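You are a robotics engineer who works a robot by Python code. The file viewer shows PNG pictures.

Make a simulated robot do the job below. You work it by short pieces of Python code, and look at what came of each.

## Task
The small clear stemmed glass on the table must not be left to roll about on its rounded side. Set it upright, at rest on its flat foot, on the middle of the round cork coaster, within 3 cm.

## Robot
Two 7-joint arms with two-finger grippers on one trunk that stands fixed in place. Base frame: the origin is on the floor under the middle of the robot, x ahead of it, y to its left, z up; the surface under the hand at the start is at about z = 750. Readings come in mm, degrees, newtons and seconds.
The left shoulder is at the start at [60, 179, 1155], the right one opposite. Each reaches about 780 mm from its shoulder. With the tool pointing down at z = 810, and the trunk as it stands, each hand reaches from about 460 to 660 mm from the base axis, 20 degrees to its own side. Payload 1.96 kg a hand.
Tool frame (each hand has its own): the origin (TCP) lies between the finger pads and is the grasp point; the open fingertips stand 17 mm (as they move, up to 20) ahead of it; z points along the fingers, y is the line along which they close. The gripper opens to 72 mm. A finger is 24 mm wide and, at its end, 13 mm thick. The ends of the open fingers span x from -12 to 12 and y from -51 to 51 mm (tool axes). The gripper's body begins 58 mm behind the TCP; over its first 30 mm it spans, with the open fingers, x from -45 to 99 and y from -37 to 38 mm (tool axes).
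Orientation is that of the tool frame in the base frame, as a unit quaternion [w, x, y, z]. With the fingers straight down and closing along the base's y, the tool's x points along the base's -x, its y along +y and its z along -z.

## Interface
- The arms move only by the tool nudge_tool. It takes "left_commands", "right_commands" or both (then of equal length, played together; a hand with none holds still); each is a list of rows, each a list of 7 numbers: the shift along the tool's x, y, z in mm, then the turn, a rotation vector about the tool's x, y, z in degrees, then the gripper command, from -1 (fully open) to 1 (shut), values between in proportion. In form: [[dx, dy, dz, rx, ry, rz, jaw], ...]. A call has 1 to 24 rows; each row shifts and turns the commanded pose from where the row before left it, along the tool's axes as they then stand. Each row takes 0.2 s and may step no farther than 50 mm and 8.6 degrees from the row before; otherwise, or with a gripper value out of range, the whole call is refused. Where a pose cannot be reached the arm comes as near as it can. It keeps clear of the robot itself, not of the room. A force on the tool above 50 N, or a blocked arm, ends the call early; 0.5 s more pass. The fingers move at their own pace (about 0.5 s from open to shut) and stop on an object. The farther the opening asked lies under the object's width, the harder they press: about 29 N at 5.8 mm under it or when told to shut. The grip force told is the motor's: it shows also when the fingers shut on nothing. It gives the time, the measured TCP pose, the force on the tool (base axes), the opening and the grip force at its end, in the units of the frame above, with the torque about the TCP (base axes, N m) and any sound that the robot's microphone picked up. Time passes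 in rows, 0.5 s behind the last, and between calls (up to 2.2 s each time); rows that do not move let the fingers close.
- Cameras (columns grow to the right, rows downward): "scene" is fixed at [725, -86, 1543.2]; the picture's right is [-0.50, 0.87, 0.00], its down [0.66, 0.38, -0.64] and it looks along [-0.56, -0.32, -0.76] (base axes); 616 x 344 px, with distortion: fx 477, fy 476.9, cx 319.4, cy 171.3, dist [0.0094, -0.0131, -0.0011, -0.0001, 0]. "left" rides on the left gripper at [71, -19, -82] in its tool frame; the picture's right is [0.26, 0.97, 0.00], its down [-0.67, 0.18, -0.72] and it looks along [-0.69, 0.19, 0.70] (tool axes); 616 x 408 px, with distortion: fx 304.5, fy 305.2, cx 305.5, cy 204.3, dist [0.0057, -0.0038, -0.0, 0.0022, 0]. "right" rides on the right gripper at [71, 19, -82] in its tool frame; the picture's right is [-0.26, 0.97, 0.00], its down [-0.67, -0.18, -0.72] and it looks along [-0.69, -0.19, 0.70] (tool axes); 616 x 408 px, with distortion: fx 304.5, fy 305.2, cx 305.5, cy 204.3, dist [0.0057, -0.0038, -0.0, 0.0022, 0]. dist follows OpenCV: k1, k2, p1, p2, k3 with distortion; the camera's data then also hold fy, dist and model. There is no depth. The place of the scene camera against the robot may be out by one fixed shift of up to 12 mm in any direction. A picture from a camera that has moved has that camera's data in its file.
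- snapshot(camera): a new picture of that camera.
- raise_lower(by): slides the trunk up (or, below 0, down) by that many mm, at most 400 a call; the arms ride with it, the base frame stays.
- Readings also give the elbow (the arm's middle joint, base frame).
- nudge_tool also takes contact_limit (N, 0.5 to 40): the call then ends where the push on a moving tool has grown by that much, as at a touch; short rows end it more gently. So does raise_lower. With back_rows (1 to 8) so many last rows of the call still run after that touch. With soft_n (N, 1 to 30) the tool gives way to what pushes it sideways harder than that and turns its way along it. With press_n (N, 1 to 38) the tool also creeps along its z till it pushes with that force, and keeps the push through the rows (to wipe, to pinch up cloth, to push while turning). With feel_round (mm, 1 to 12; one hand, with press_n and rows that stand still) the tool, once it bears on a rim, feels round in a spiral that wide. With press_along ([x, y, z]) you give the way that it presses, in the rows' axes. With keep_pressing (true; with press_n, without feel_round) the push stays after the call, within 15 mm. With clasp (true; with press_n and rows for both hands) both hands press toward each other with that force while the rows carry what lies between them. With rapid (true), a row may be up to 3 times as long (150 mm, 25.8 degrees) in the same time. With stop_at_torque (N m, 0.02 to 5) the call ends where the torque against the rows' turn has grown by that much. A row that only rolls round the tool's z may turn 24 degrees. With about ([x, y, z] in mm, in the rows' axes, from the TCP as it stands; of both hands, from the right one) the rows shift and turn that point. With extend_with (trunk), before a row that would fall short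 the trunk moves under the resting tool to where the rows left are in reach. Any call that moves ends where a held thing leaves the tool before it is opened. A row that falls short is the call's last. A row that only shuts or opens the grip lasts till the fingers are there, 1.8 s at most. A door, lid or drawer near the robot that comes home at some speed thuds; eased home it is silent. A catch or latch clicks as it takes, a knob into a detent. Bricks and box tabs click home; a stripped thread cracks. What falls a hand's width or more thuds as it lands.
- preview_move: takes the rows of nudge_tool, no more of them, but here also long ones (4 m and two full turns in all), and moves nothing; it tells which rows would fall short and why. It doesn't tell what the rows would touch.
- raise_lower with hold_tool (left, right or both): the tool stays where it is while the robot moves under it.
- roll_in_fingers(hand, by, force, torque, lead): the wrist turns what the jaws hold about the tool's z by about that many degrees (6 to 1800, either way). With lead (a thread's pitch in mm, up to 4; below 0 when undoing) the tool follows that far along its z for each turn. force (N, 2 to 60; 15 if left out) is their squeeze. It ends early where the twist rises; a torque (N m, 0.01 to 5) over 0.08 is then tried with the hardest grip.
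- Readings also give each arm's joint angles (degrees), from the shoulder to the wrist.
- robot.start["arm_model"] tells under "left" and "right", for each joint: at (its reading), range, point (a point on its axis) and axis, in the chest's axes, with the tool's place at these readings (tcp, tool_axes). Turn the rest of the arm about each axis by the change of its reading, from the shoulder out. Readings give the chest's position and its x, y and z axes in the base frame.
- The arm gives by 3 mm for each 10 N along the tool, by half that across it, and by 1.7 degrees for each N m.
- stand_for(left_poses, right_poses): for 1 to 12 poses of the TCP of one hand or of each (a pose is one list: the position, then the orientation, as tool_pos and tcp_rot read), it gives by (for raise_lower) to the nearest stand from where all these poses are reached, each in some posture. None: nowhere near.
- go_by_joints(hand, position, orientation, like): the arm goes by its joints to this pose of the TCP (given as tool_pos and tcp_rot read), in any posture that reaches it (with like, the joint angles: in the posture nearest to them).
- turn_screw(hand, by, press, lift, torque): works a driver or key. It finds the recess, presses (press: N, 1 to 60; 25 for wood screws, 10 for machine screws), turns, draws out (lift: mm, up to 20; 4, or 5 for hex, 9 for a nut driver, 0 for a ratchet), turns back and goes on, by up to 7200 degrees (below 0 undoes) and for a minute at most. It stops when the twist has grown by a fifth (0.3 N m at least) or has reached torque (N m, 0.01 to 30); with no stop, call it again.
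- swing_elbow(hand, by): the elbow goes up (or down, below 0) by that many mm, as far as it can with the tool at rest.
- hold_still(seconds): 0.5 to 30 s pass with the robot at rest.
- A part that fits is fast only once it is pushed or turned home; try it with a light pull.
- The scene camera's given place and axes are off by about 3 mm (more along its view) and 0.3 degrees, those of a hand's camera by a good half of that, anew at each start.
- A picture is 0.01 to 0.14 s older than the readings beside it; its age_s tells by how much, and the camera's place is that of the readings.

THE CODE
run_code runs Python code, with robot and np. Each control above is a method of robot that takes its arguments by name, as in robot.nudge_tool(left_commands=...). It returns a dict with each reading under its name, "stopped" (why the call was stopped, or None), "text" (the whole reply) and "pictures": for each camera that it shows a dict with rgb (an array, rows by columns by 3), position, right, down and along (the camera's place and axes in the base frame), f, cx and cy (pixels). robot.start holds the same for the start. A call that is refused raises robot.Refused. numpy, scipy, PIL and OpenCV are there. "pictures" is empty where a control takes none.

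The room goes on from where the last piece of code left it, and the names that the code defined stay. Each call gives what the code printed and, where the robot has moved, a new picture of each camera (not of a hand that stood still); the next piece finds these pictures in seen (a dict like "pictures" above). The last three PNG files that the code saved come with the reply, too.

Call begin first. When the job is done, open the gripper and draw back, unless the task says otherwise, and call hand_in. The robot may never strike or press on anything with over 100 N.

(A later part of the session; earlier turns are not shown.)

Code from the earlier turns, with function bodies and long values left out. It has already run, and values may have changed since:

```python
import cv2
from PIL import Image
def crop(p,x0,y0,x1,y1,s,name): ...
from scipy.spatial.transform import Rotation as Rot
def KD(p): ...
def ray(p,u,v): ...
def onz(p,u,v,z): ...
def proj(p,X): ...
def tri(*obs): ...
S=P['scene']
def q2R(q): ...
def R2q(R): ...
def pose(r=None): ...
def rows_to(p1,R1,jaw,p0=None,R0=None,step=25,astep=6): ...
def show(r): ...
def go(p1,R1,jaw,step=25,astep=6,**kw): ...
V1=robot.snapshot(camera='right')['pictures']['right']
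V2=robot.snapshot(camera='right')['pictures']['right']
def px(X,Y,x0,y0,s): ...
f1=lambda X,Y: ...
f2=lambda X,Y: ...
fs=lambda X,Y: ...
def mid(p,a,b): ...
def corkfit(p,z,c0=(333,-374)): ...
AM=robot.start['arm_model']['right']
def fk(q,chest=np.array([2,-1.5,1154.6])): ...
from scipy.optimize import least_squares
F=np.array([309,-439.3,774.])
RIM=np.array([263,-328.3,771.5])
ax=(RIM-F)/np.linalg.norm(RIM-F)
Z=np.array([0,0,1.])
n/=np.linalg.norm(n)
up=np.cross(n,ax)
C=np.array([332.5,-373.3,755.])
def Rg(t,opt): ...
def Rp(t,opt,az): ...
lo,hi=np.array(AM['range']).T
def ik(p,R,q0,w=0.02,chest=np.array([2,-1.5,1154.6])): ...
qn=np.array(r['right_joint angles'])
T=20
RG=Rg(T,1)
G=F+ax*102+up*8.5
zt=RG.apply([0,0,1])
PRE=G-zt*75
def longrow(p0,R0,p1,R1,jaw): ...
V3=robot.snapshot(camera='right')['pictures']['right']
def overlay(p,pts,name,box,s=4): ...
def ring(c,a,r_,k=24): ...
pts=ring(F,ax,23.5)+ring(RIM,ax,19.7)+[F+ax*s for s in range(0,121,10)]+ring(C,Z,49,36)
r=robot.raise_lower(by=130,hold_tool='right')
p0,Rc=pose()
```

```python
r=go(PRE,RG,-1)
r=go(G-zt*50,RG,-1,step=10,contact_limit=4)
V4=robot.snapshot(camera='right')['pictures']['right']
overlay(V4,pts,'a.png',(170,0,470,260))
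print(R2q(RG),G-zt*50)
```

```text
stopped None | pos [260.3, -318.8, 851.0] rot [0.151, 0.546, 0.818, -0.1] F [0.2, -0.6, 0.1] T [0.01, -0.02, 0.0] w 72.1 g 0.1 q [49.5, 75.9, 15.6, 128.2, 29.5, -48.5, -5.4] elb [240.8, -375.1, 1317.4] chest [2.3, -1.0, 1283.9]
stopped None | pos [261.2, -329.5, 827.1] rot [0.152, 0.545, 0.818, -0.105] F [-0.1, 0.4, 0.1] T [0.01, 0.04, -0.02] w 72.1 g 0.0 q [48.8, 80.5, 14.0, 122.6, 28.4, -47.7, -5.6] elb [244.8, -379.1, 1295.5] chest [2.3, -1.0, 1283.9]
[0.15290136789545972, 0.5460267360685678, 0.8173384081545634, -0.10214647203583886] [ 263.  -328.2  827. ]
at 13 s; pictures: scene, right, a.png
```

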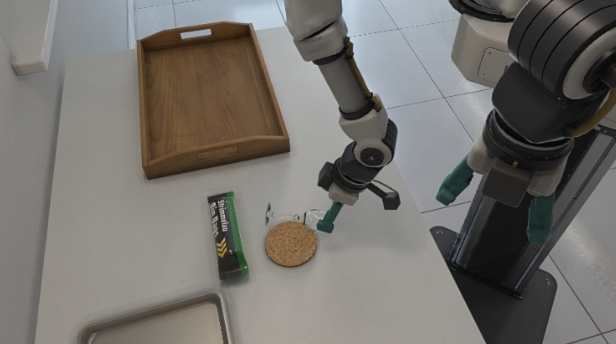

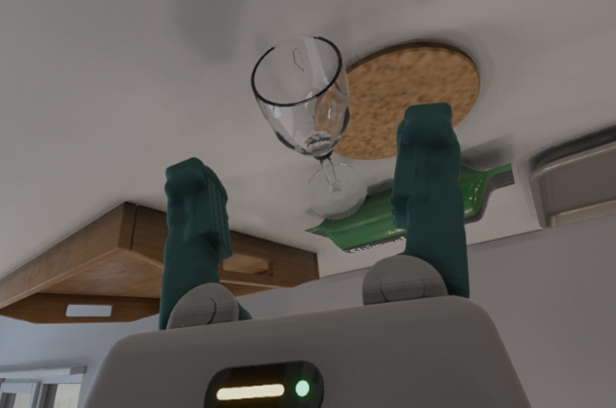

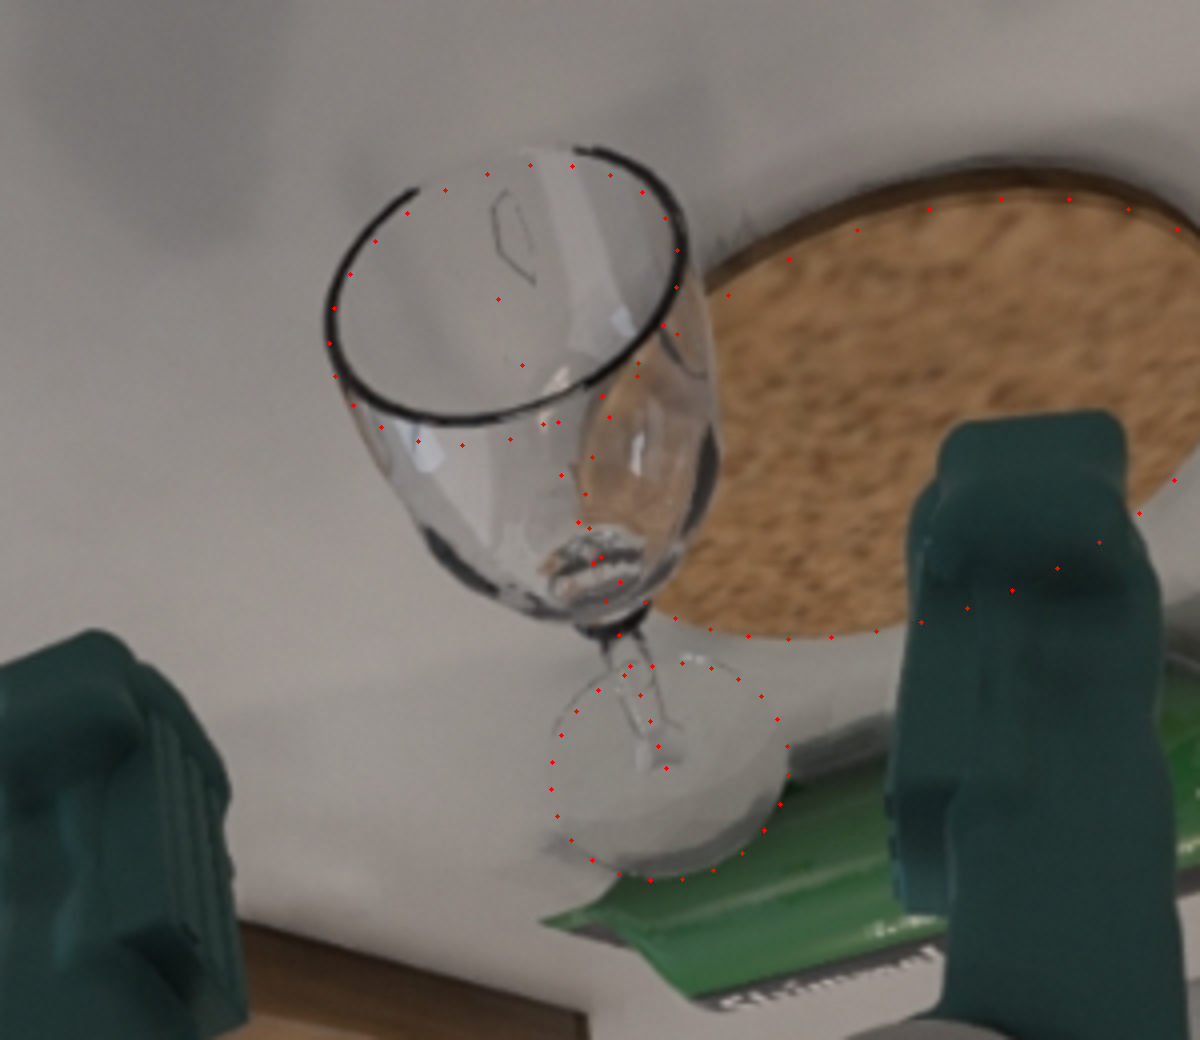

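```python
rp=[(418,190),(370,232),(335,290),(330,335),(350,385),(400,413),(460,422),(520,411),(590,383),(650,335),(680,280),(683,235),(660,185),(620,160),(578,150)]
rays=[ray(V4,*px(X,Y,170,0,4)) for X,Y in rp]
m1,_=mid(V1,f1(820,66),f1(973,348));m2,_=mid(V2,f2(1068,192),f2(1075,520))
def f(x):
    c=x[:3];a=c-F;a/=np.linalg.norm(a);o=[]
    for o_,d in rays:
        X=o_+d*((c-o_)@a)/(d@a);o.append(np.linalg.norm(X-c)-x[3])
    for p,m in ((V1,m1),(V2,m2)):
        o_,d=ray(p,*m);v=c-o_;o+=list(v-d*(v@d))
    return o
s=least_squares(f,[*RIM,19.5]);print(s.x,np.round(s.fun,1))
RIM=s.x[:3];ax=(RIM-F)/np.linalg.norm(RIM-F);n=np.cross(ax,Z);n/=np.linalg.norm(n);up=np.cross(n,ax);print(np.round(ax,3).tolist(),np.linalg.norm(RIM-F))
RG=Rg(T,1);zt=RG.apply([0,0,1]);G=F+ax*102;G[2]=779.5;print(G)
r=go(G-zt*20,RG,-1,step=8,contact_limit=3)
if not r['stopped']: r=go(G,RG,-1,step=3,contact_limit=2.5)
V5=robot.snapshot(camera='right')['pictures']['right']
pts=ring(F,ax,23.5)+ring(RIM,ax,19.5)+[F+ax*s for s in range(0,121,10)]
overlay(V5,pts,'a.png',(150,60,480,340),s=3)
```

```text
[ 263.4 -327.1  769.8   19.8] [-0.  -0.1  0.2  0.3  0.5 -0.  -0.2 -0.5 -0.2  0.2  0.2  0.   0.1 -0.1
 -0.3  0.4 -0.   0.1 -1.   0.  -0.4]
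[-0.376, 0.926, -0.035] 121.17164370069715
[ 270.6 -344.9  779.5]
stopped None | pos [270.0, -337.1, 796.9] rot [0.159, 0.549, 0.814, -0.106] F [-0.3, 0.0, 0.1] T [-0.01, 0.03, -0.01] w 72.1 g 0.0 q [48.4, 86.0, 12.9, 115.4, 27.0, -46.7, -5.1] elb [247.6, -375.4, 1271.4] chest [2.3, -1.1, 1283.9]
stopped None | pos [269.2, -344.1, 781.2] rot [0.159, 0.549, 0.814, -0.105] F [-0.2, -0.1, -0.5] T [0.02, -0.02, 0.03] w 72.1 g 0.1 q [48.4, 89.0, 11.9, 111.2, 26.1, -45.2, -5.2] elb [246.5, -377.1, 1256.3] chest [2.3, -1.1, 1283.9]
at 17 s; pictures: scene, right, a.png
```

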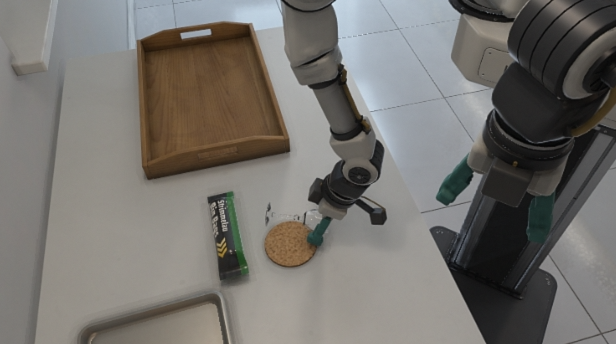

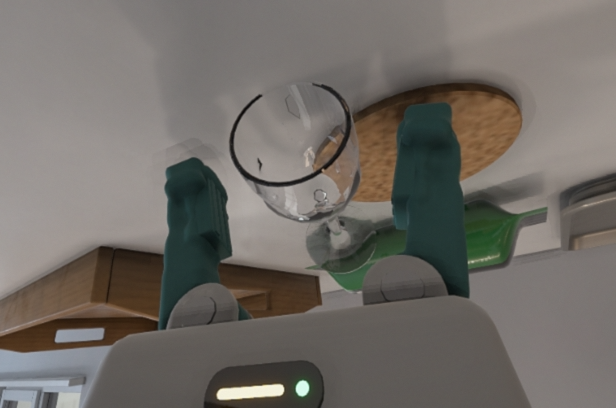

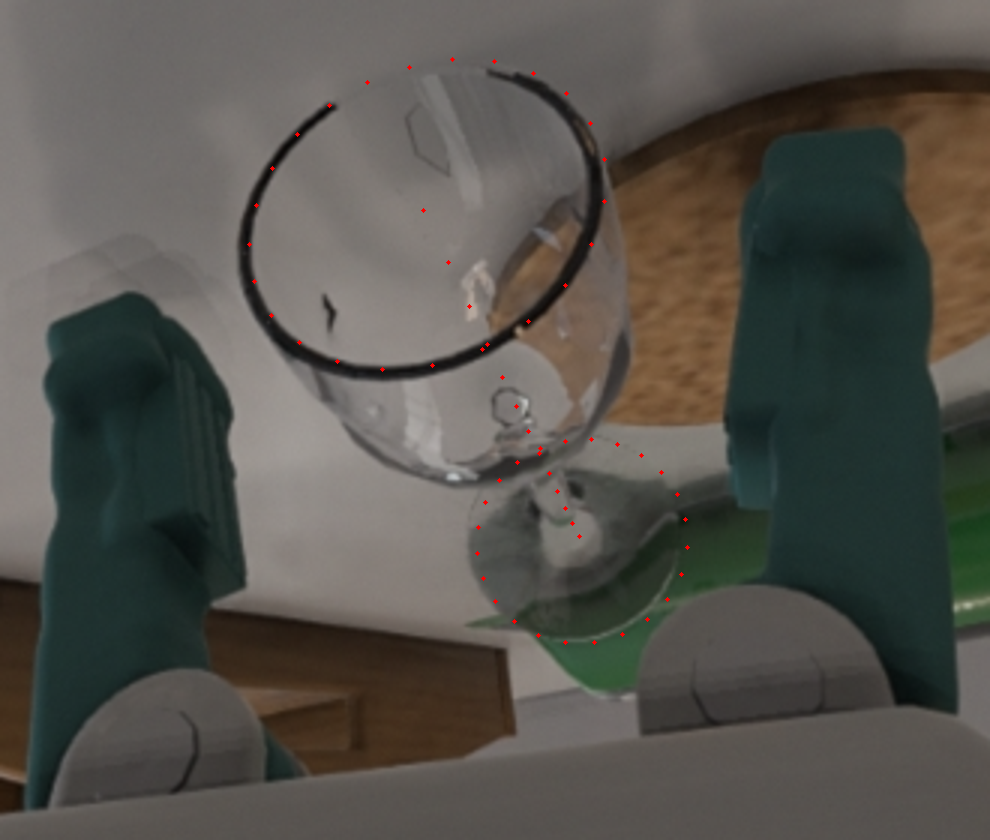

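```python
jw=lambda w:1-w/36
p0,Rc=pose()
d=Rc.inv().apply([0.4,-0.6,-2.0])
r=robot.nudge_tool(right_commands=[[*map(float,d/2),0,0,0,-1]]*2,contact_limit=2.5);show(r)
r=robot.nudge_tool(right_commands=[[0,0,0,0,0,0,jw(w)] for w in (64,56,49)]+[[0,0,0,0,0,0,jw(49)]]*2);show(r)
V6=robot.snapshot(camera='right')['pictures']['right'];crop(V6,150,60,480,340,3,'a.png')
if not r['stopped'] and abs(r['right_contact_force'][2])<3:
    r=robot.nudge_tool(right_commands=[[0,0,0,0,0,0,jw(w)] for w in (45,41,37)]+[[0,0,0,0,0,0,jw(37)]]*3);show(r)
    V7=robot.snapshot(camera='right')['pictures']['right'];crop(V7,150,60,480,340,3,'b.png')
```

```text
stopped None | pos [272.0, -345.6, 778.4] rot [0.159, 0.549, 0.814, -0.105] F [0.1, -0.8, 0.3] T [0.01, 0.02, -0.01] w 72.1 g 0.1 q [48.4, 89.2, 11.8, 110.7, 26.1, -44.9, -5.3] elb [245.0, -375.5, 1255.8] chest [2.3, -1.1, 1283.9]
stopped None | pos [272.1, -345.8, 778.3] rot [0.157, 0.547, 0.816, -0.104] F [0.2, -0.2, 0.1] T [-0.03, 0.01, -0.02] w 49.1 g 0.1 q [48.4, 89.1, 11.8, 110.6, 26.3, -44.5, -5.5] elb [245.0, -375.5, 1255.8] chest [2.3, -1.1, 1283.9]
stopped None | pos [272.3, -345.6, 778.2] rot [0.156, 0.548, 0.815, -0.105] F [-0.4, -0.8, -0.5] T [-0.06, 0.04, -0.03] w 40.3 g 12.9 q [48.2, 89.1, 11.8, 110.5, 26.6, -44.4, -5.5] elb [247.0, -374.5, 1254.6] chest [2.3, -1.1, 1283.9]
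at 22 s; pictures: scene, right, a.png, b.png
```

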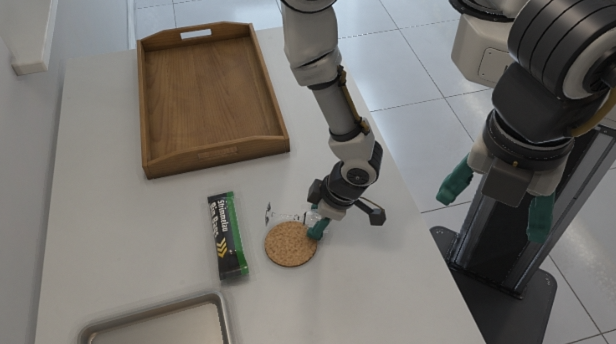

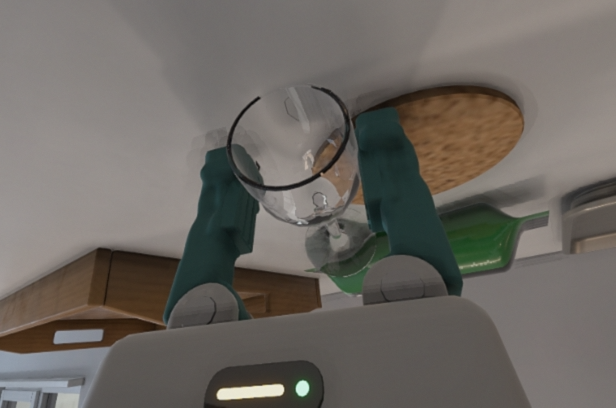

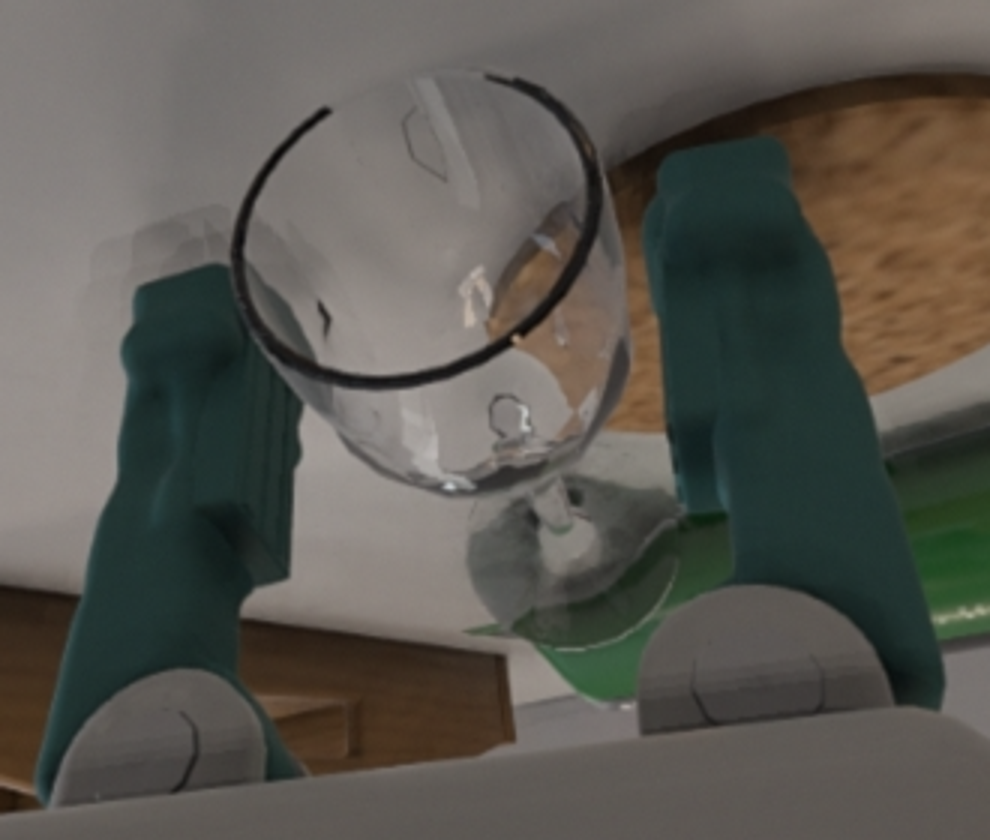

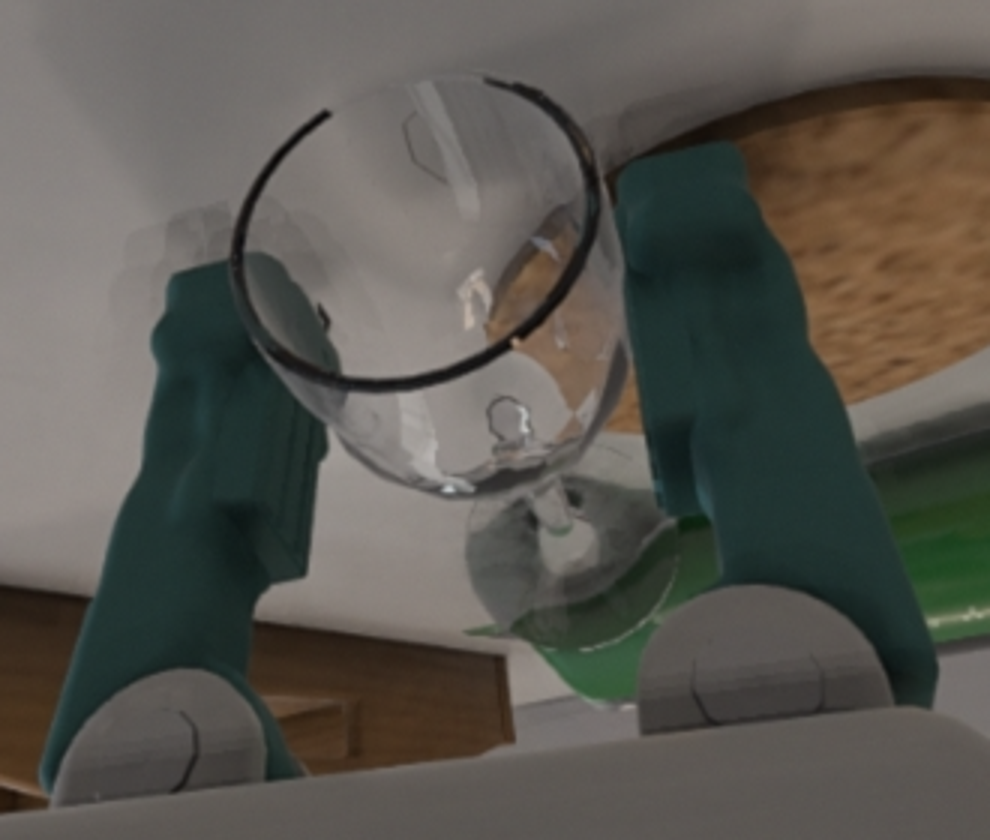

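```python
J=jw(37)
pg,Rgr=pose()
Ft=Rgr.inv().apply(F-pg);RIMt=Rgr.inv().apply(RIM-pg);print(Ft,RIMt)
r=go(pg+[0,0,25],Rgr,J,step=3)
r=robot.hold_still(seconds=1);show(r)
V8=robot.snapshot(camera='right')['pictures']['right'];crop(V8,150,60,480,340,3,'b.png')
```

```text
[-92.   -1.4  41.1] [22.1 -1.2  0.2]
stopped None | pos [271.4, -344.6, 803.9] rot [0.156, 0.548, 0.815, -0.105] F [0.7, 0.0, -0.6] T [0.0, 0.04, -0.01] w 40.3 g 12.7 q [49.4, 84.4, 12.9, 115.7, 27.6, -45.1, -6.6] elb [243.5, -379.6, 1276.8] chest [2.3, -1.1, 1284.2]
stopped None | pos [269.9, -345.1, 804.7] rot [0.156, 0.548, 0.815, -0.105] F [-0.1, -0.1, 0.4] T [0.04, 0.03, -0.01] w 40.3 g 13.0 q [49.4, 84.3, 12.9, 116.0, 27.5, -45.3, -6.5] elb [243.5, -379.6, 1276.8] chest [2.3, -1.1, 1284.2]
at 25 s; pictures: scene, right, b.png
```

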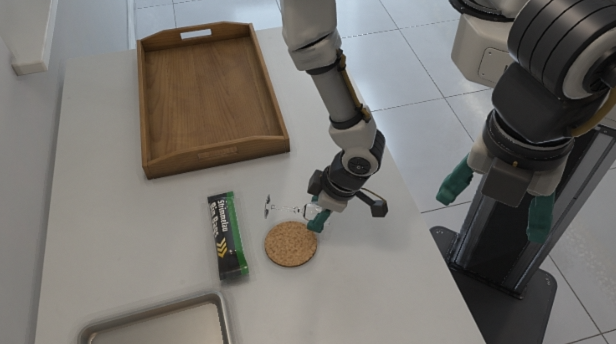

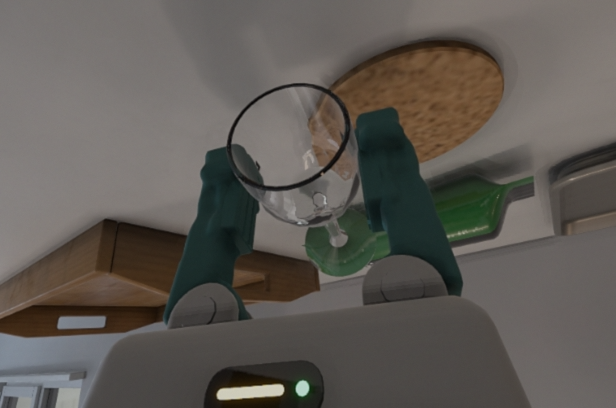

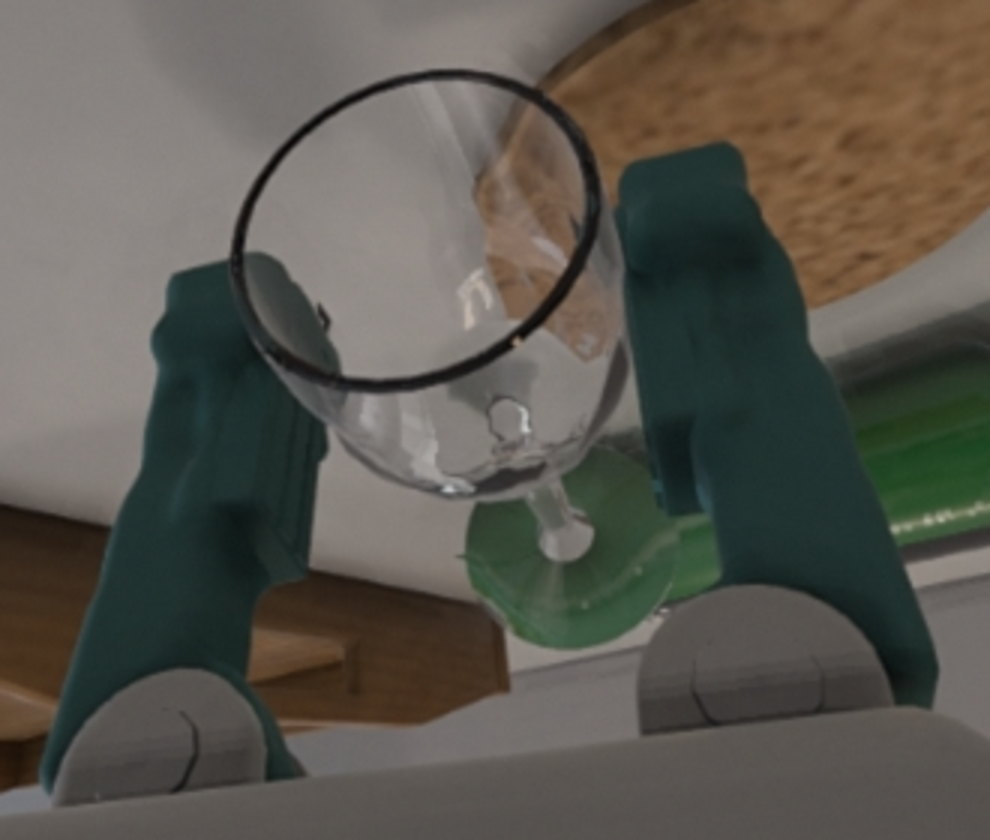

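```python
r=go(pg+[0,0,125],Rgr,J,step=10)
at=(RIMt-Ft)/np.linalg.norm(RIMt-Ft);Tt=np.degrees(np.arctan2(-at[2],at[0]));print(at.round(3).tolist(),Tt)
p0,Rc=pose()
for az in (-10,0,10,20):
    RP=Rp(Tt,1,az);PL=C-RP.apply(Ft);U=PL+[0,0,55]
    rows=rows_to(U,RP,J,step=25,astep=7)
    # lowest foot point on the way
    p=p0.copy();R=Rc;zmin=1e9
    for w in rows:
        p=p+R.apply(w[:3]);R=R*Rot.from_rotvec(w[3:6],degrees=True)
        zmin=min(zmin,min(k[2] for k in ring(p+R.apply(Ft),R.apply(at),23.5)))
    rows+=longrow(U,RP,PL,RP,J)+longrow(PL,RP,PL-RP.apply([0,0,70]),RP,J)
    print(az,len(rows),PL,round(zmin),robot.preview_move(right_commands=rows)['text'])
```

```text
stopped None | pos [272.4, -345.2, 902.0] rot [0.159, 0.547, 0.815, -0.106] F [0.1, 0.5, -0.5] T [0.0, 0.01, 0.01] w 40.3 g 12.5 q [50.5, 62.8, 16.1, 133.9, 34.0, -42.7, -8.5] elb [229.1, -367.8, 1380.4] chest [1.4, -2.2, 1284.2]
[0.941, 0.001, -0.337] 19.69822069017293
-10 23 [ 324.7 -373.3  855.4] 805 every row is in reach
0 22 [ 324.8 -374.7  855.4] 804 every row is in reach
10 21 [ 325.2 -376.   855.4] 804 every row is in reach
20 20 [ 325.8 -377.2  855.4] 804 every row is in reach
at 27 s; pictures: scene, right
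```

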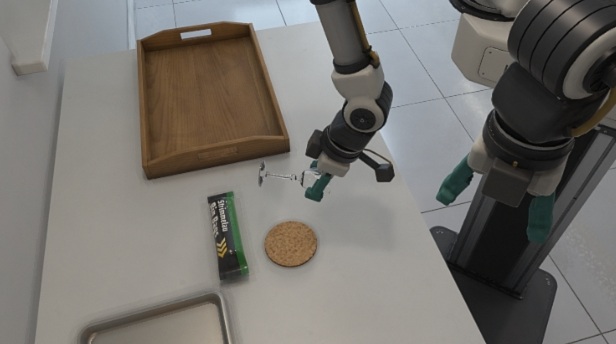

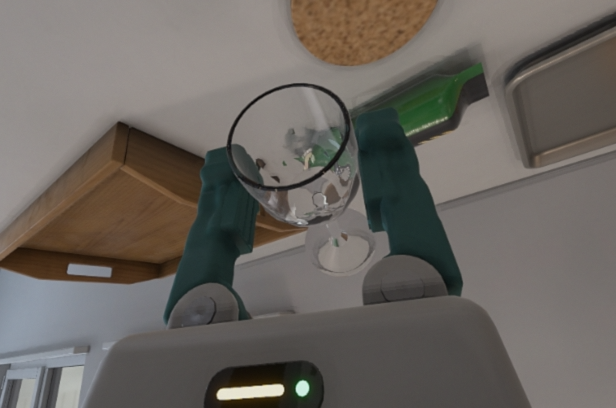

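```python
AZ=10
RP=Rp(Tt,1,AZ);PL=C-RP.apply(Ft);U=PL+[0,0,60]
rows=rows_to(U,RP,J,step=25,astep=4.5);print(len(rows))
h=len(rows)//2
print(robot.preview_move(right_commands=rows[:h])['text'])
r=robot.nudge_tool(right_commands=rows[:h]);show(r)
rows2=rows_to(U,RP,J,step=25,astep=4.5)
print(robot.preview_move(right_commands=rows2)['text'])
```

```text
29
every row is in reach
stopped None | pos [297.0, -361.5, 909.5] rot [0.068, 0.8, 0.536, 0.262] F [0.0, 0.9, -0.8] T [0.03, -0.02, -0.03] w 40.3 g 12.4 q [98.3, 73.5, 33.8, 124.4, 17.1, -6.5, 10.5] elb [38.8, -446.8, 1336.0] chest [1.2, -2.2, 1284.2]
every row is in reach
at 30 s; pictures: scene, right
```

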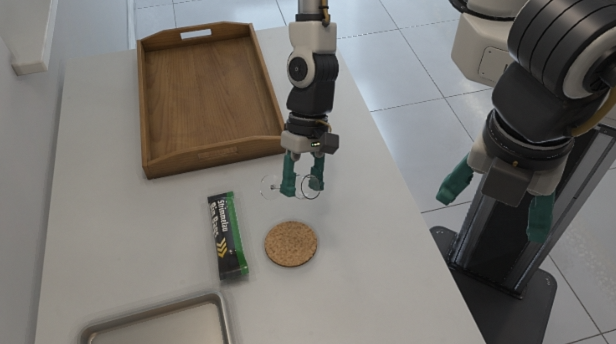

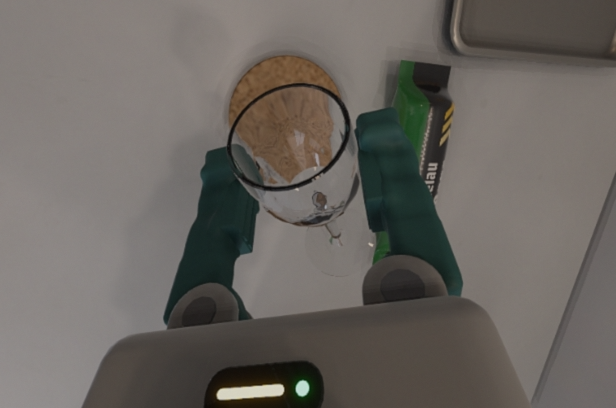

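```python
r=robot.nudge_tool(right_commands=rows2);show(r)
r=robot.hold_still(seconds=1);show(r)
V9=robot.snapshot(camera='right')['pictures']['right'];S9=robot.snapshot(camera='scene')['pictures']['scene']
def model(r=None):
    p,R=pose(r);f=p+R.apply(Ft);m=p+R.apply(RIMt);a=(m-f)/np.linalg.norm(m-f)
    print('foot',f,'axis',a.round(3).tolist())
    return ring(f,a,23.5)+ring(m,a,19.7)+[f+a*s for s in range(0,121,20)]
pts=model()+ring(C,Z,49,24)+[C]
overlay(V9,pts,'a.png',(190,60,470,340),s=4)
overlay(S9,pts,'b.png',(220,130,360,280),s=7)
```

```text
stopped None | pos [326.2, -375.7, 916.1] rot [-0.051, 0.815, 0.071, 0.573] F [0.1, -0.6, -0.4] T [-0.04, -0.01, -0.04] w 40.3 g 12.9 q [129.3, 105.0, 38.9, 110.5, 28.5, 19.1, 18.0] elb [-84.5, -387.8, 1190.6] chest [0.9, -2.0, 1284.3]
stopped None | pos [326.2, -375.6, 915.9] rot [-0.052, 0.813, 0.07, 0.576] F [0.3, -1.0, -1.1] T [0.01, 0.03, -0.03] w 40.3 g 12.6 q [129.2, 105.2, 38.8, 110.2, 28.6, 19.7, 18.0] elb [-82.5, -387.5, 1187.9] chest [0.9, -2.0, 1284.2]
foot [ 334.1 -372.4  815.5] axis [-0.005, -0.006, 1.0]
at 35 s; pictures: scene, right, a.png, b.png
```

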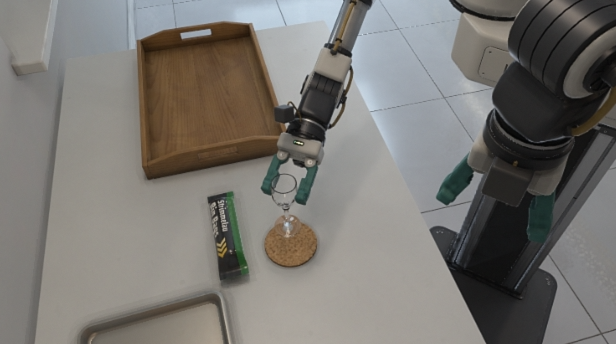

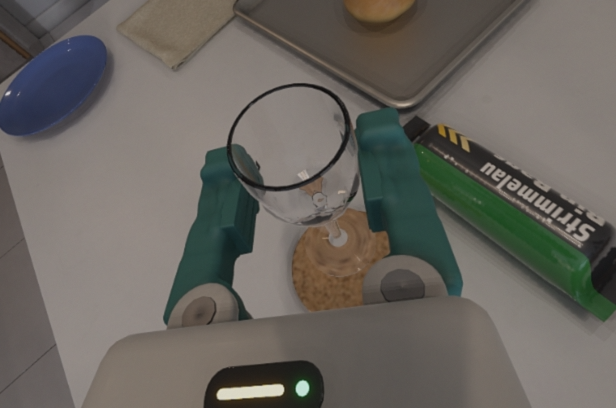

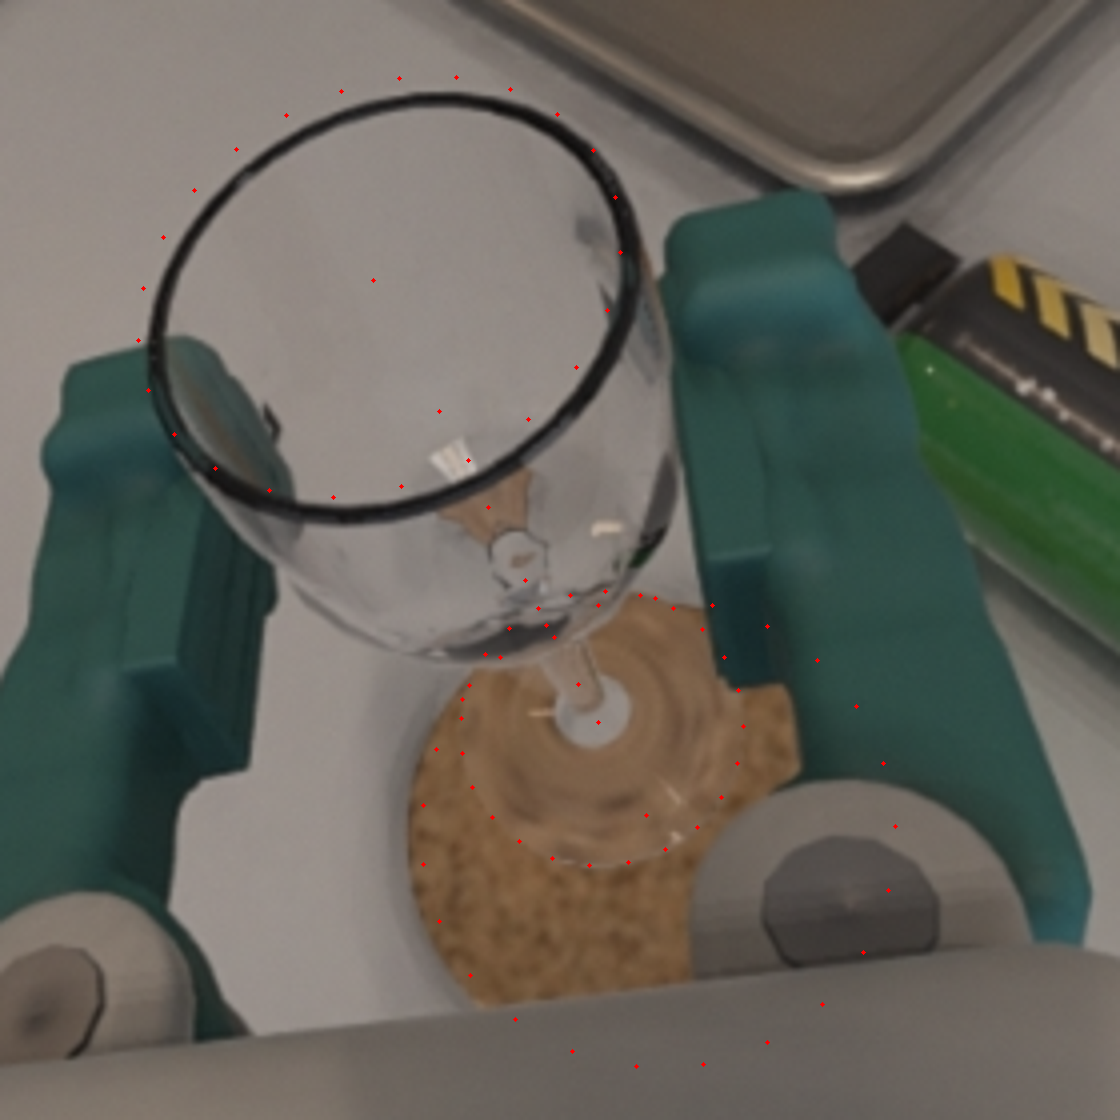

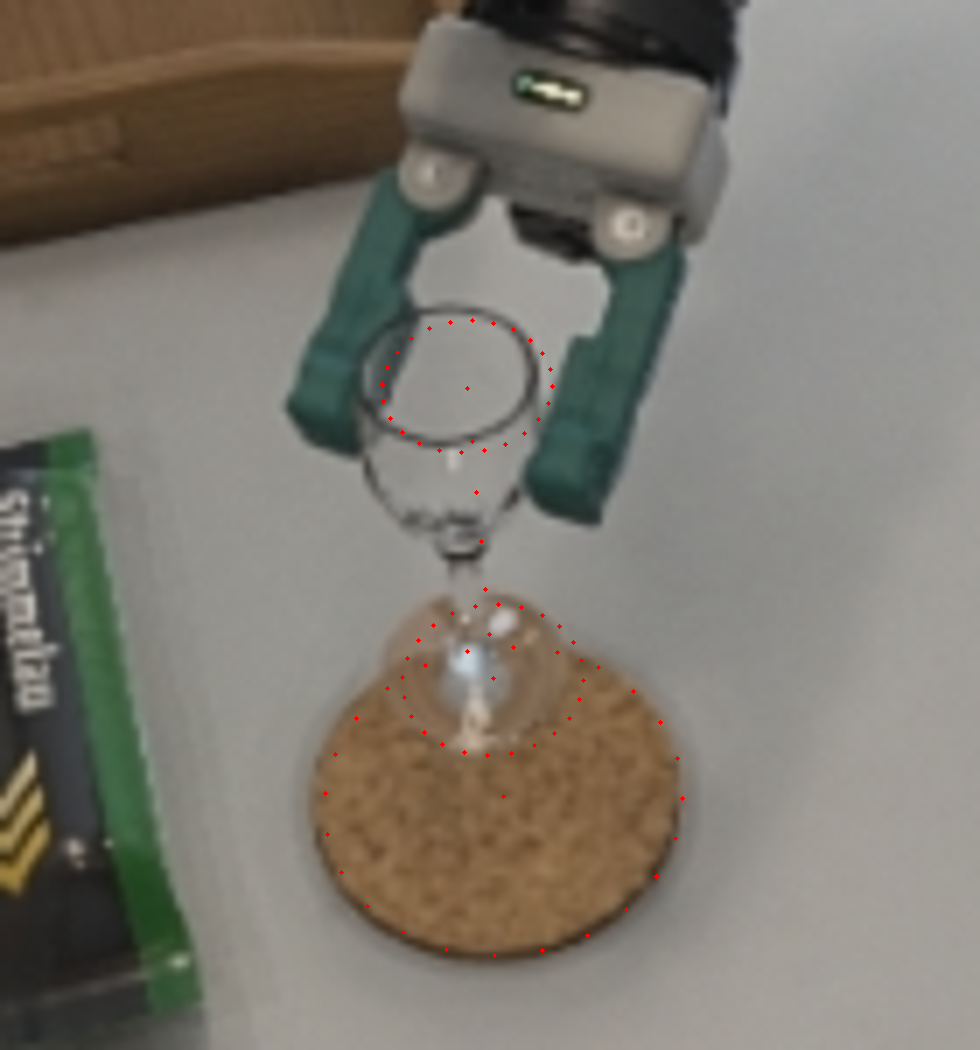

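```python
rp=[(440,99),(340,119),(240,183),(180,265),(156,350),(175,430),(230,487),(340,516),(440,498),(530,452),(600,375),(630,270),(615,190),(560,127),(500,104)]
fp=[(462,720),(472,788),(519,842),(590,867),(665,850),(722,797)]
rr=[ray(V9,*px(X,Y,190,60,4)) for X,Y in rp];rf=[ray(V9,*px(X,Y,190,60,4)) for X,Y in fp]
p,R=pose()
def f(x):
    c=x[:3];a=np.array([x[3],x[4],1.]);a/=np.linalg.norm(a);ft=c-a*121;o=[]
    for o_,d in rr: o.append(np.linalg.norm(o_+d*((c-o_)@a)/(d@a)-c)-x[5])
    for o_,d in rf: o.append(np.linalg.norm(o_+d*((ft-o_)@a)/(d@a)-ft)-23.5)
    o.append((x[5]-19.6)*3)
    return o
s=least_squares(f,[*(p+R.apply(RIMt)),0,0,19.6]);print(s.x[:3],np.degrees(s.x[3:5]),s.x[5],np.round(s.fun,1))
a=np.array([s.x[3],s.x[4],1.]);a/=np.linalg.norm(a)
RIMt2=R.inv().apply(s.x[:3]-p);Ft2=R.inv().apply(s.x[:3]-a*121-p);print(RIMt2,Ft2)
RIMt=(RIMt+2*RIMt2)/3;Ft=(Ft+2*Ft2)/3
at=(RIMt-Ft)/np.linalg.norm(RIMt-Ft)
v=np.cross(RP.apply(at),Z);RP2=Rot.from_rotvec(v)*RP;print('corr deg',np.degrees(v))
PL=C-RP2.apply(Ft);print(PL)
rows=rows_to(PL+[0,0,12],RP2,J,step=8)
prev=rows+longrow(PL+[0,0,12],RP2,PL-[0,0,5],RP2,J)+longrow(PL-[0,0,5],RP2,PL-RP2.apply([0,0,60]),RP2,J)
t=robot.preview_move(right_commands=prev)['text'];print(t)
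if t.startswith('every row'):
    r=robot.nudge_tool(right_commands=rows,contact_limit=4);show(r)
    r=robot.hold_still(seconds=1);show(r);model()
```

```text
[ 332.8 -373.9  934.6] [-0.6 -0.9] 19.61027086147455 [ 0.  -0.1 -0.3 -0.3  0.1  0.3  0.2  0.  -0.2 -0.  -0.  -0.2  0.   0.3
  0.2  0.   0.1 -0.1  0.1 -0.1  0.   0. ]
[19.9 -0.6  0.2] [-93.7  -1.7  41.9]
corr deg [-0.4  0.2  0. ]
[ 325.5 -375.5  856.7]
every row is in reach
stopped None | pos [325.7, -375.6, 867.6] rot [-0.048, 0.816, 0.075, 0.571] F [-0.4, -0.9, 0.0] T [-0.03, 0.0, 0.02] w 40.3 g 12.8 q [126.8, 111.6, 36.5, 100.5, 27.2, 22.8, 15.7] elb [-69.3, -384.8, 1159.1] chest [0.9, -2.0, 1284.2]
stopped None | pos [325.7, -375.8, 867.8] rot [-0.048, 0.816, 0.075, 0.571] F [0.7, -0.5, -0.2] T [0.02, -0.01, -0.01] w 40.3 g 12.8 q [126.8, 111.6, 36.5, 100.5, 27.2, 22.8, 15.8] elb [-68.1, -382.6, 1161.8] chest [0.9, -2.0, 1284.2]
foot [ 332.6 -373.7  766.1] axis [0.001, 0.001, 1.0]
at 38 s; pictures: scene, right
```

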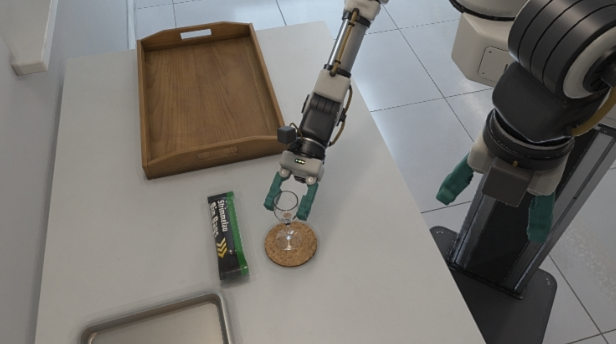

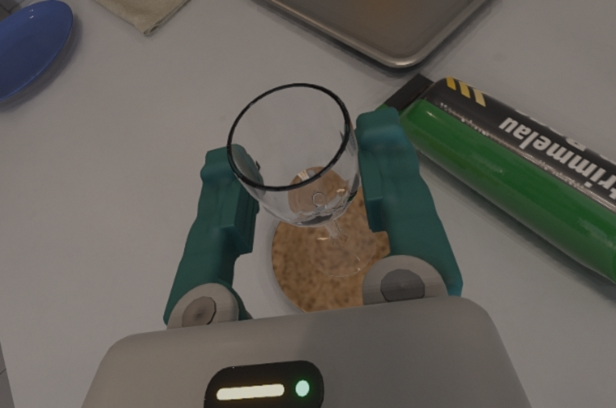

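```python
p0,Rc=pose()
d=Rc.inv().apply([0,0,-0.75])
r=robot.nudge_tool(right_commands=[[*map(float,d),0,0,0,J]]*22,contact_limit=2.0);show(r);print(r['text'])
r=robot.hold_still(seconds=1);show(r);model()
V10=robot.snapshot(camera='right')['pictures']['right'];S10=robot.snapshot(camera='scene')['pictures']['scene']
crop(V10,190,60,470,340,4,'a.png');crop(S10,220,150,360,280,7,'b.png')
```

```text
stopped stopped in row 17 (right hand): the force on the tool changed by as much as was asked; the commanded pose now lies on the row's line, as far along as the tool got | pos [326.4, -375.0, 856.7] rot [-0.047, 0.817, 0.074, 0.57] F [0.2, -0.3, 0.6] T [0.02, -0.01, -0.01] w 40.3 g 12.7 q [126.0, 113.3, 36.2, 97.8, 27.1, 23.9, 15.4] elb [-61.8, -381.1, 1153.4] chest [0.9, -2.0, 1284.2]
t: 41.8
left_tool_pos: [394.9, -74.0, 1155.2]
left_tcp_rot: [-0.001, 0.0, 1.0, 0.001]
left_contact_force: [0.8, -0.4, 0.0]
left_torque: [0.02, 0.0, 0.03]
left_gripper_width: 71.9
left_gripper_force: 0.1
left_joint angles: [-36.6, 26.7, 0.3, 101.7, -0.2, 51.6, 37.0]
left_elbow: [181.5, 86.2, 1511.2]
right_tool_pos: [326.4, -375.0, 856.7]
right_tcp_rot: [-0.047, 0.817, 0.074, 0.57]
right_contact_force: [0.2, -0.3, 0.6]
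right_torque: [0.02, -0.01, -0.01]
right_gripper_width: 40.3
right_gripper_force: 12.7
right_joint angles: [126.0, 113.3, 36.2, 97.8, 27.1, 23.9, 15.4]
right_elbow: [-61.8, -381.1, 1153.4]
right joints allow a turn about the tool's z of: [180.0, -190.0]
trunk travel left (down, up): [-831.0, 159.0]
chest position: [0.9, -2.0, 1284.2]
chest axes: [[1.0, 0.0, -0.0006], [0.0, 1.0, 0.0016], [0.0006, -0.0016, 1.0]]
stopped in row 17 (right hand): the force on the tool changed by as much as was asked; the commanded pose now lies on the row's line, as far along as the tool got
stopped None | pos [326.4, -375.0, 856.7] rot [-0.047, 0.817, 0.074, 0.57] F [0.6, 0.2, 0.3] T [0.0, 0.02, 0.0] w 40.3 g 13.6 q [126.0, 113.3, 36.2, 97.8, 27.1, 23.9, 15.4] elb [-61.8, -381.1, 1153.4] chest [0.9, -1.9, 1284.2]
foot [ 333.  -373.   754.9] axis [0.004, 0.002, 1.0]
at 43 s; pictures: scene, right, a.png, b.png
```

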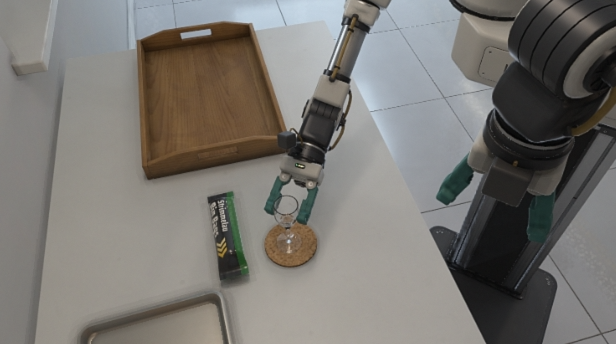

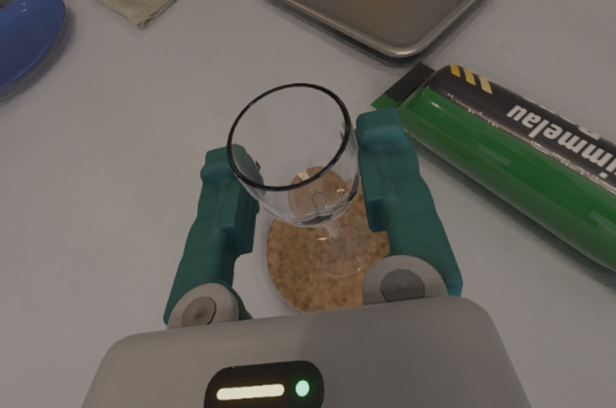

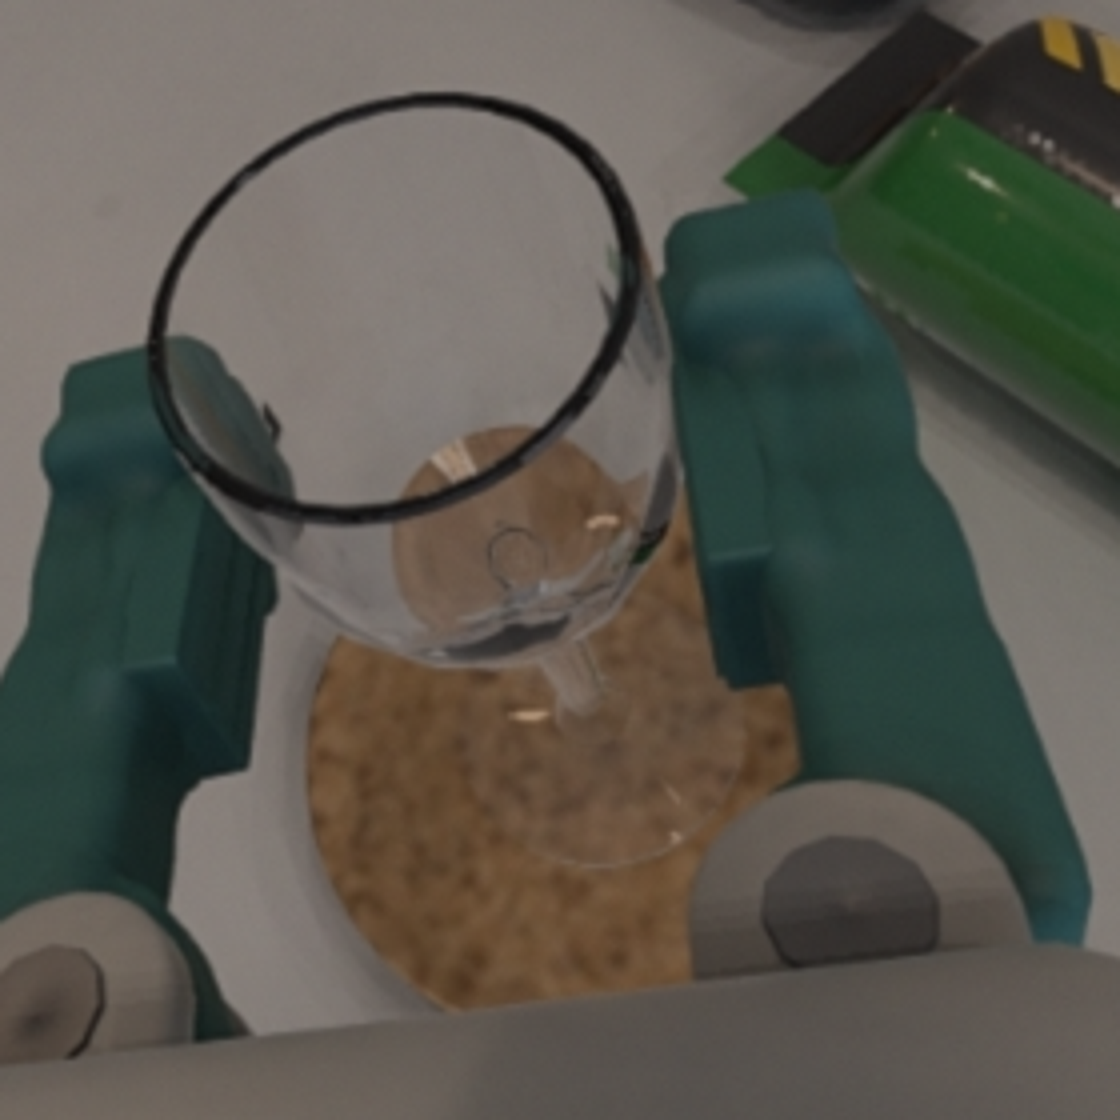

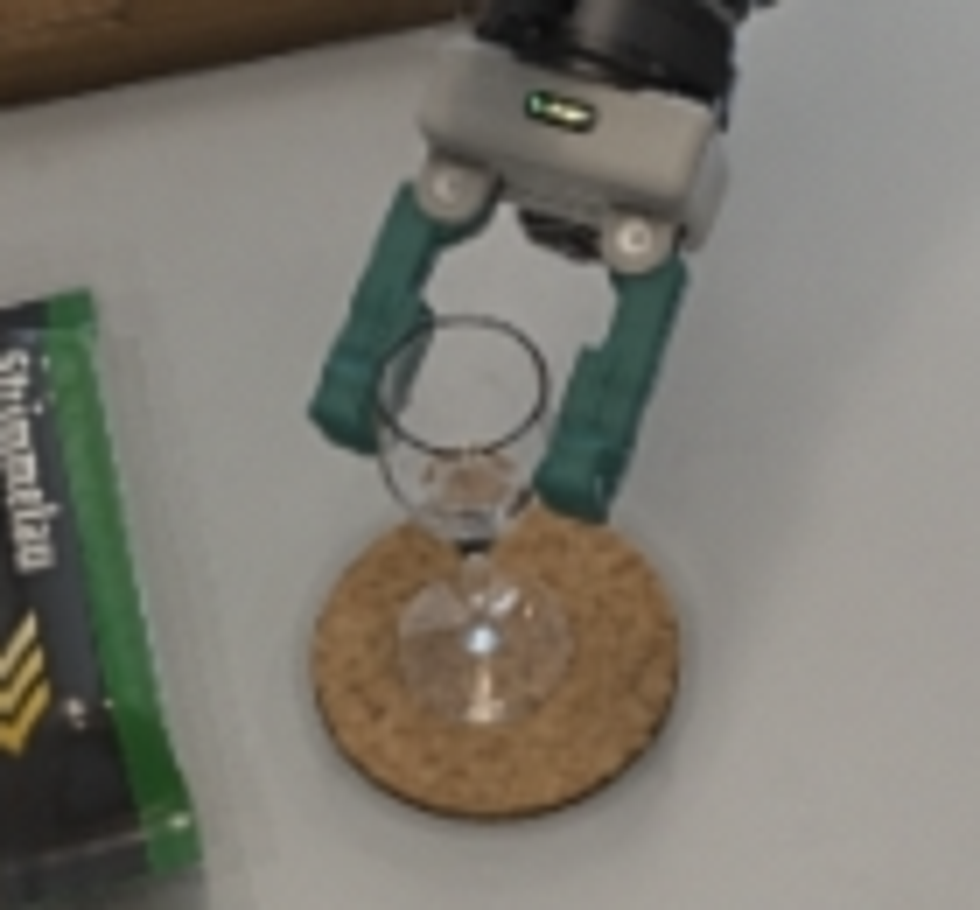

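```python
r=robot.nudge_tool(right_commands=[[0,0,0,0,0,0,jw(w)] for w in (41,45,49,55,63,72,72)]);show(r)
r=robot.hold_still(seconds=1);show(r)
p0,Rc=pose()
back=p0-Rc.apply([0,0,70])
print(robot.preview_move(right_commands=rows_to(back,Rc,-1,step=7)+longrow(back,Rc,back+[0,0,90],Rc,-1))['text'])
```

```text
stopped None | pos [326.6, -375.0, 856.7] rot [-0.047, 0.817, 0.075, 0.57] F [-0.1, 0.0, 0.8] T [0.01, -0.01, -0.02] w 71.8 g 0.0 q [126.0, 113.3, 36.2, 97.8, 27.1, 23.9, 15.4] elb [-61.8, -381.1, 1153.4] chest [0.9, -1.9, 1284.2]
stopped None | pos [326.6, -375.0, 856.7] rot [-0.047, 0.817, 0.075, 0.57] F [-0.2, -0.1, -0.6] T [-0.04, 0.01, -0.03] w 71.8 g 0.1 q [126.0, 113.3, 36.2, 97.8, 27.1, 23.9, 15.4] elb [-61.8, -381.1, 1153.4] chest [0.9, -1.9, 1284.2]
every row is in reach
at 46 s; pictures: scene, right
```

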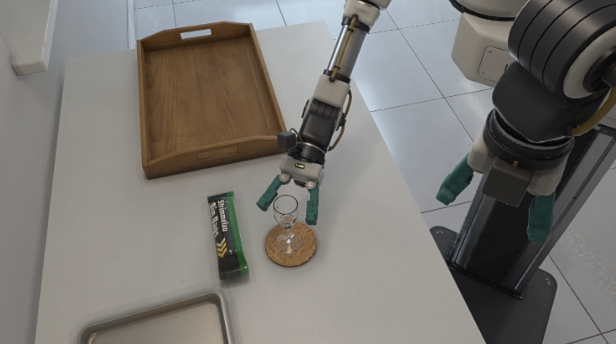

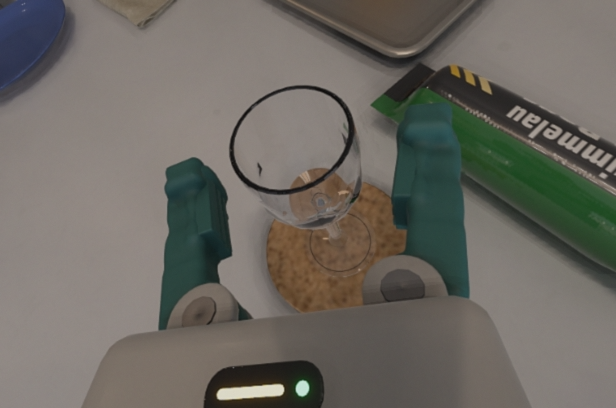

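```python
r=go(back,Rc,-1,step=7,contact_limit=3)
V11=robot.snapshot(camera='right')['pictures']['right']
if not r['stopped']:
    r=go(back+[0,0,90],Rc,-1,step=15)
r=robot.hold_still(seconds=3);show(r)
V12=robot.snapshot(camera='right')['pictures']['right'];S12=robot.snapshot(camera='scene')['pictures']['scene']
pts=ring(C,Z,23.5)+ring(C+[0,0,121],Z,19.7)+ring(C,Z,49,24)+[C]
overlay(V11,pts,'a.png',(190,0,470,280),s=4)
overlay(S12,pts,'b.png',(220,170,360,280),s=7)
print('coaster now',corkfit(S12,755),'at start',corkfit(S,755))
Image.fromarray(np.vstack([S['rgb'],S12['rgb']])).save('c.png')
```

```text
stopped None | pos [260.2, -386.2, 883.5] rot [-0.046, 0.817, 0.073, 0.57] F [0.6, 0.3, -0.9] T [0.02, 0.0, 0.0] w 71.8 g 0.2 q [123.0, 97.3, 25.8, 104.4, 47.4, 36.3, 1.7] elb [-72.4, -407.2, 1219.8] chest [0.3, -1.8, 1285.7]
stopped None | pos [262.6, -386.5, 970.0] rot [-0.045, 0.817, 0.073, 0.57] F [0.2, 0.9, -0.4] T [-0.03, -0.01, -0.01] w 71.8 g 0.1 q [119.0, 77.1, 26.0, 122.2, 63.6, 39.3, -4.2] elb [-58.9, -424.1, 1314.8] chest [1.2, -1.1, 1284.1]
stopped None | pos [262.7, -386.7, 969.7] rot [-0.048, 0.816, 0.075, 0.571] F [1.2, 0.4, -0.6] T [-0.01, 0.02, 0.02] w 71.8 g 0.1 q [119.0, 77.2, 25.9, 122.0, 63.5, 39.4, -4.1] elb [-58.9, -424.1, 1314.8] chest [1.2, -1.3, 1284.1]
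coaster now [ 333.4 -375.    49.4] at start [ 333.5 -375.1   49.3]
at 54 s; pictures: scene, right, a.png, b.png, c.png
```

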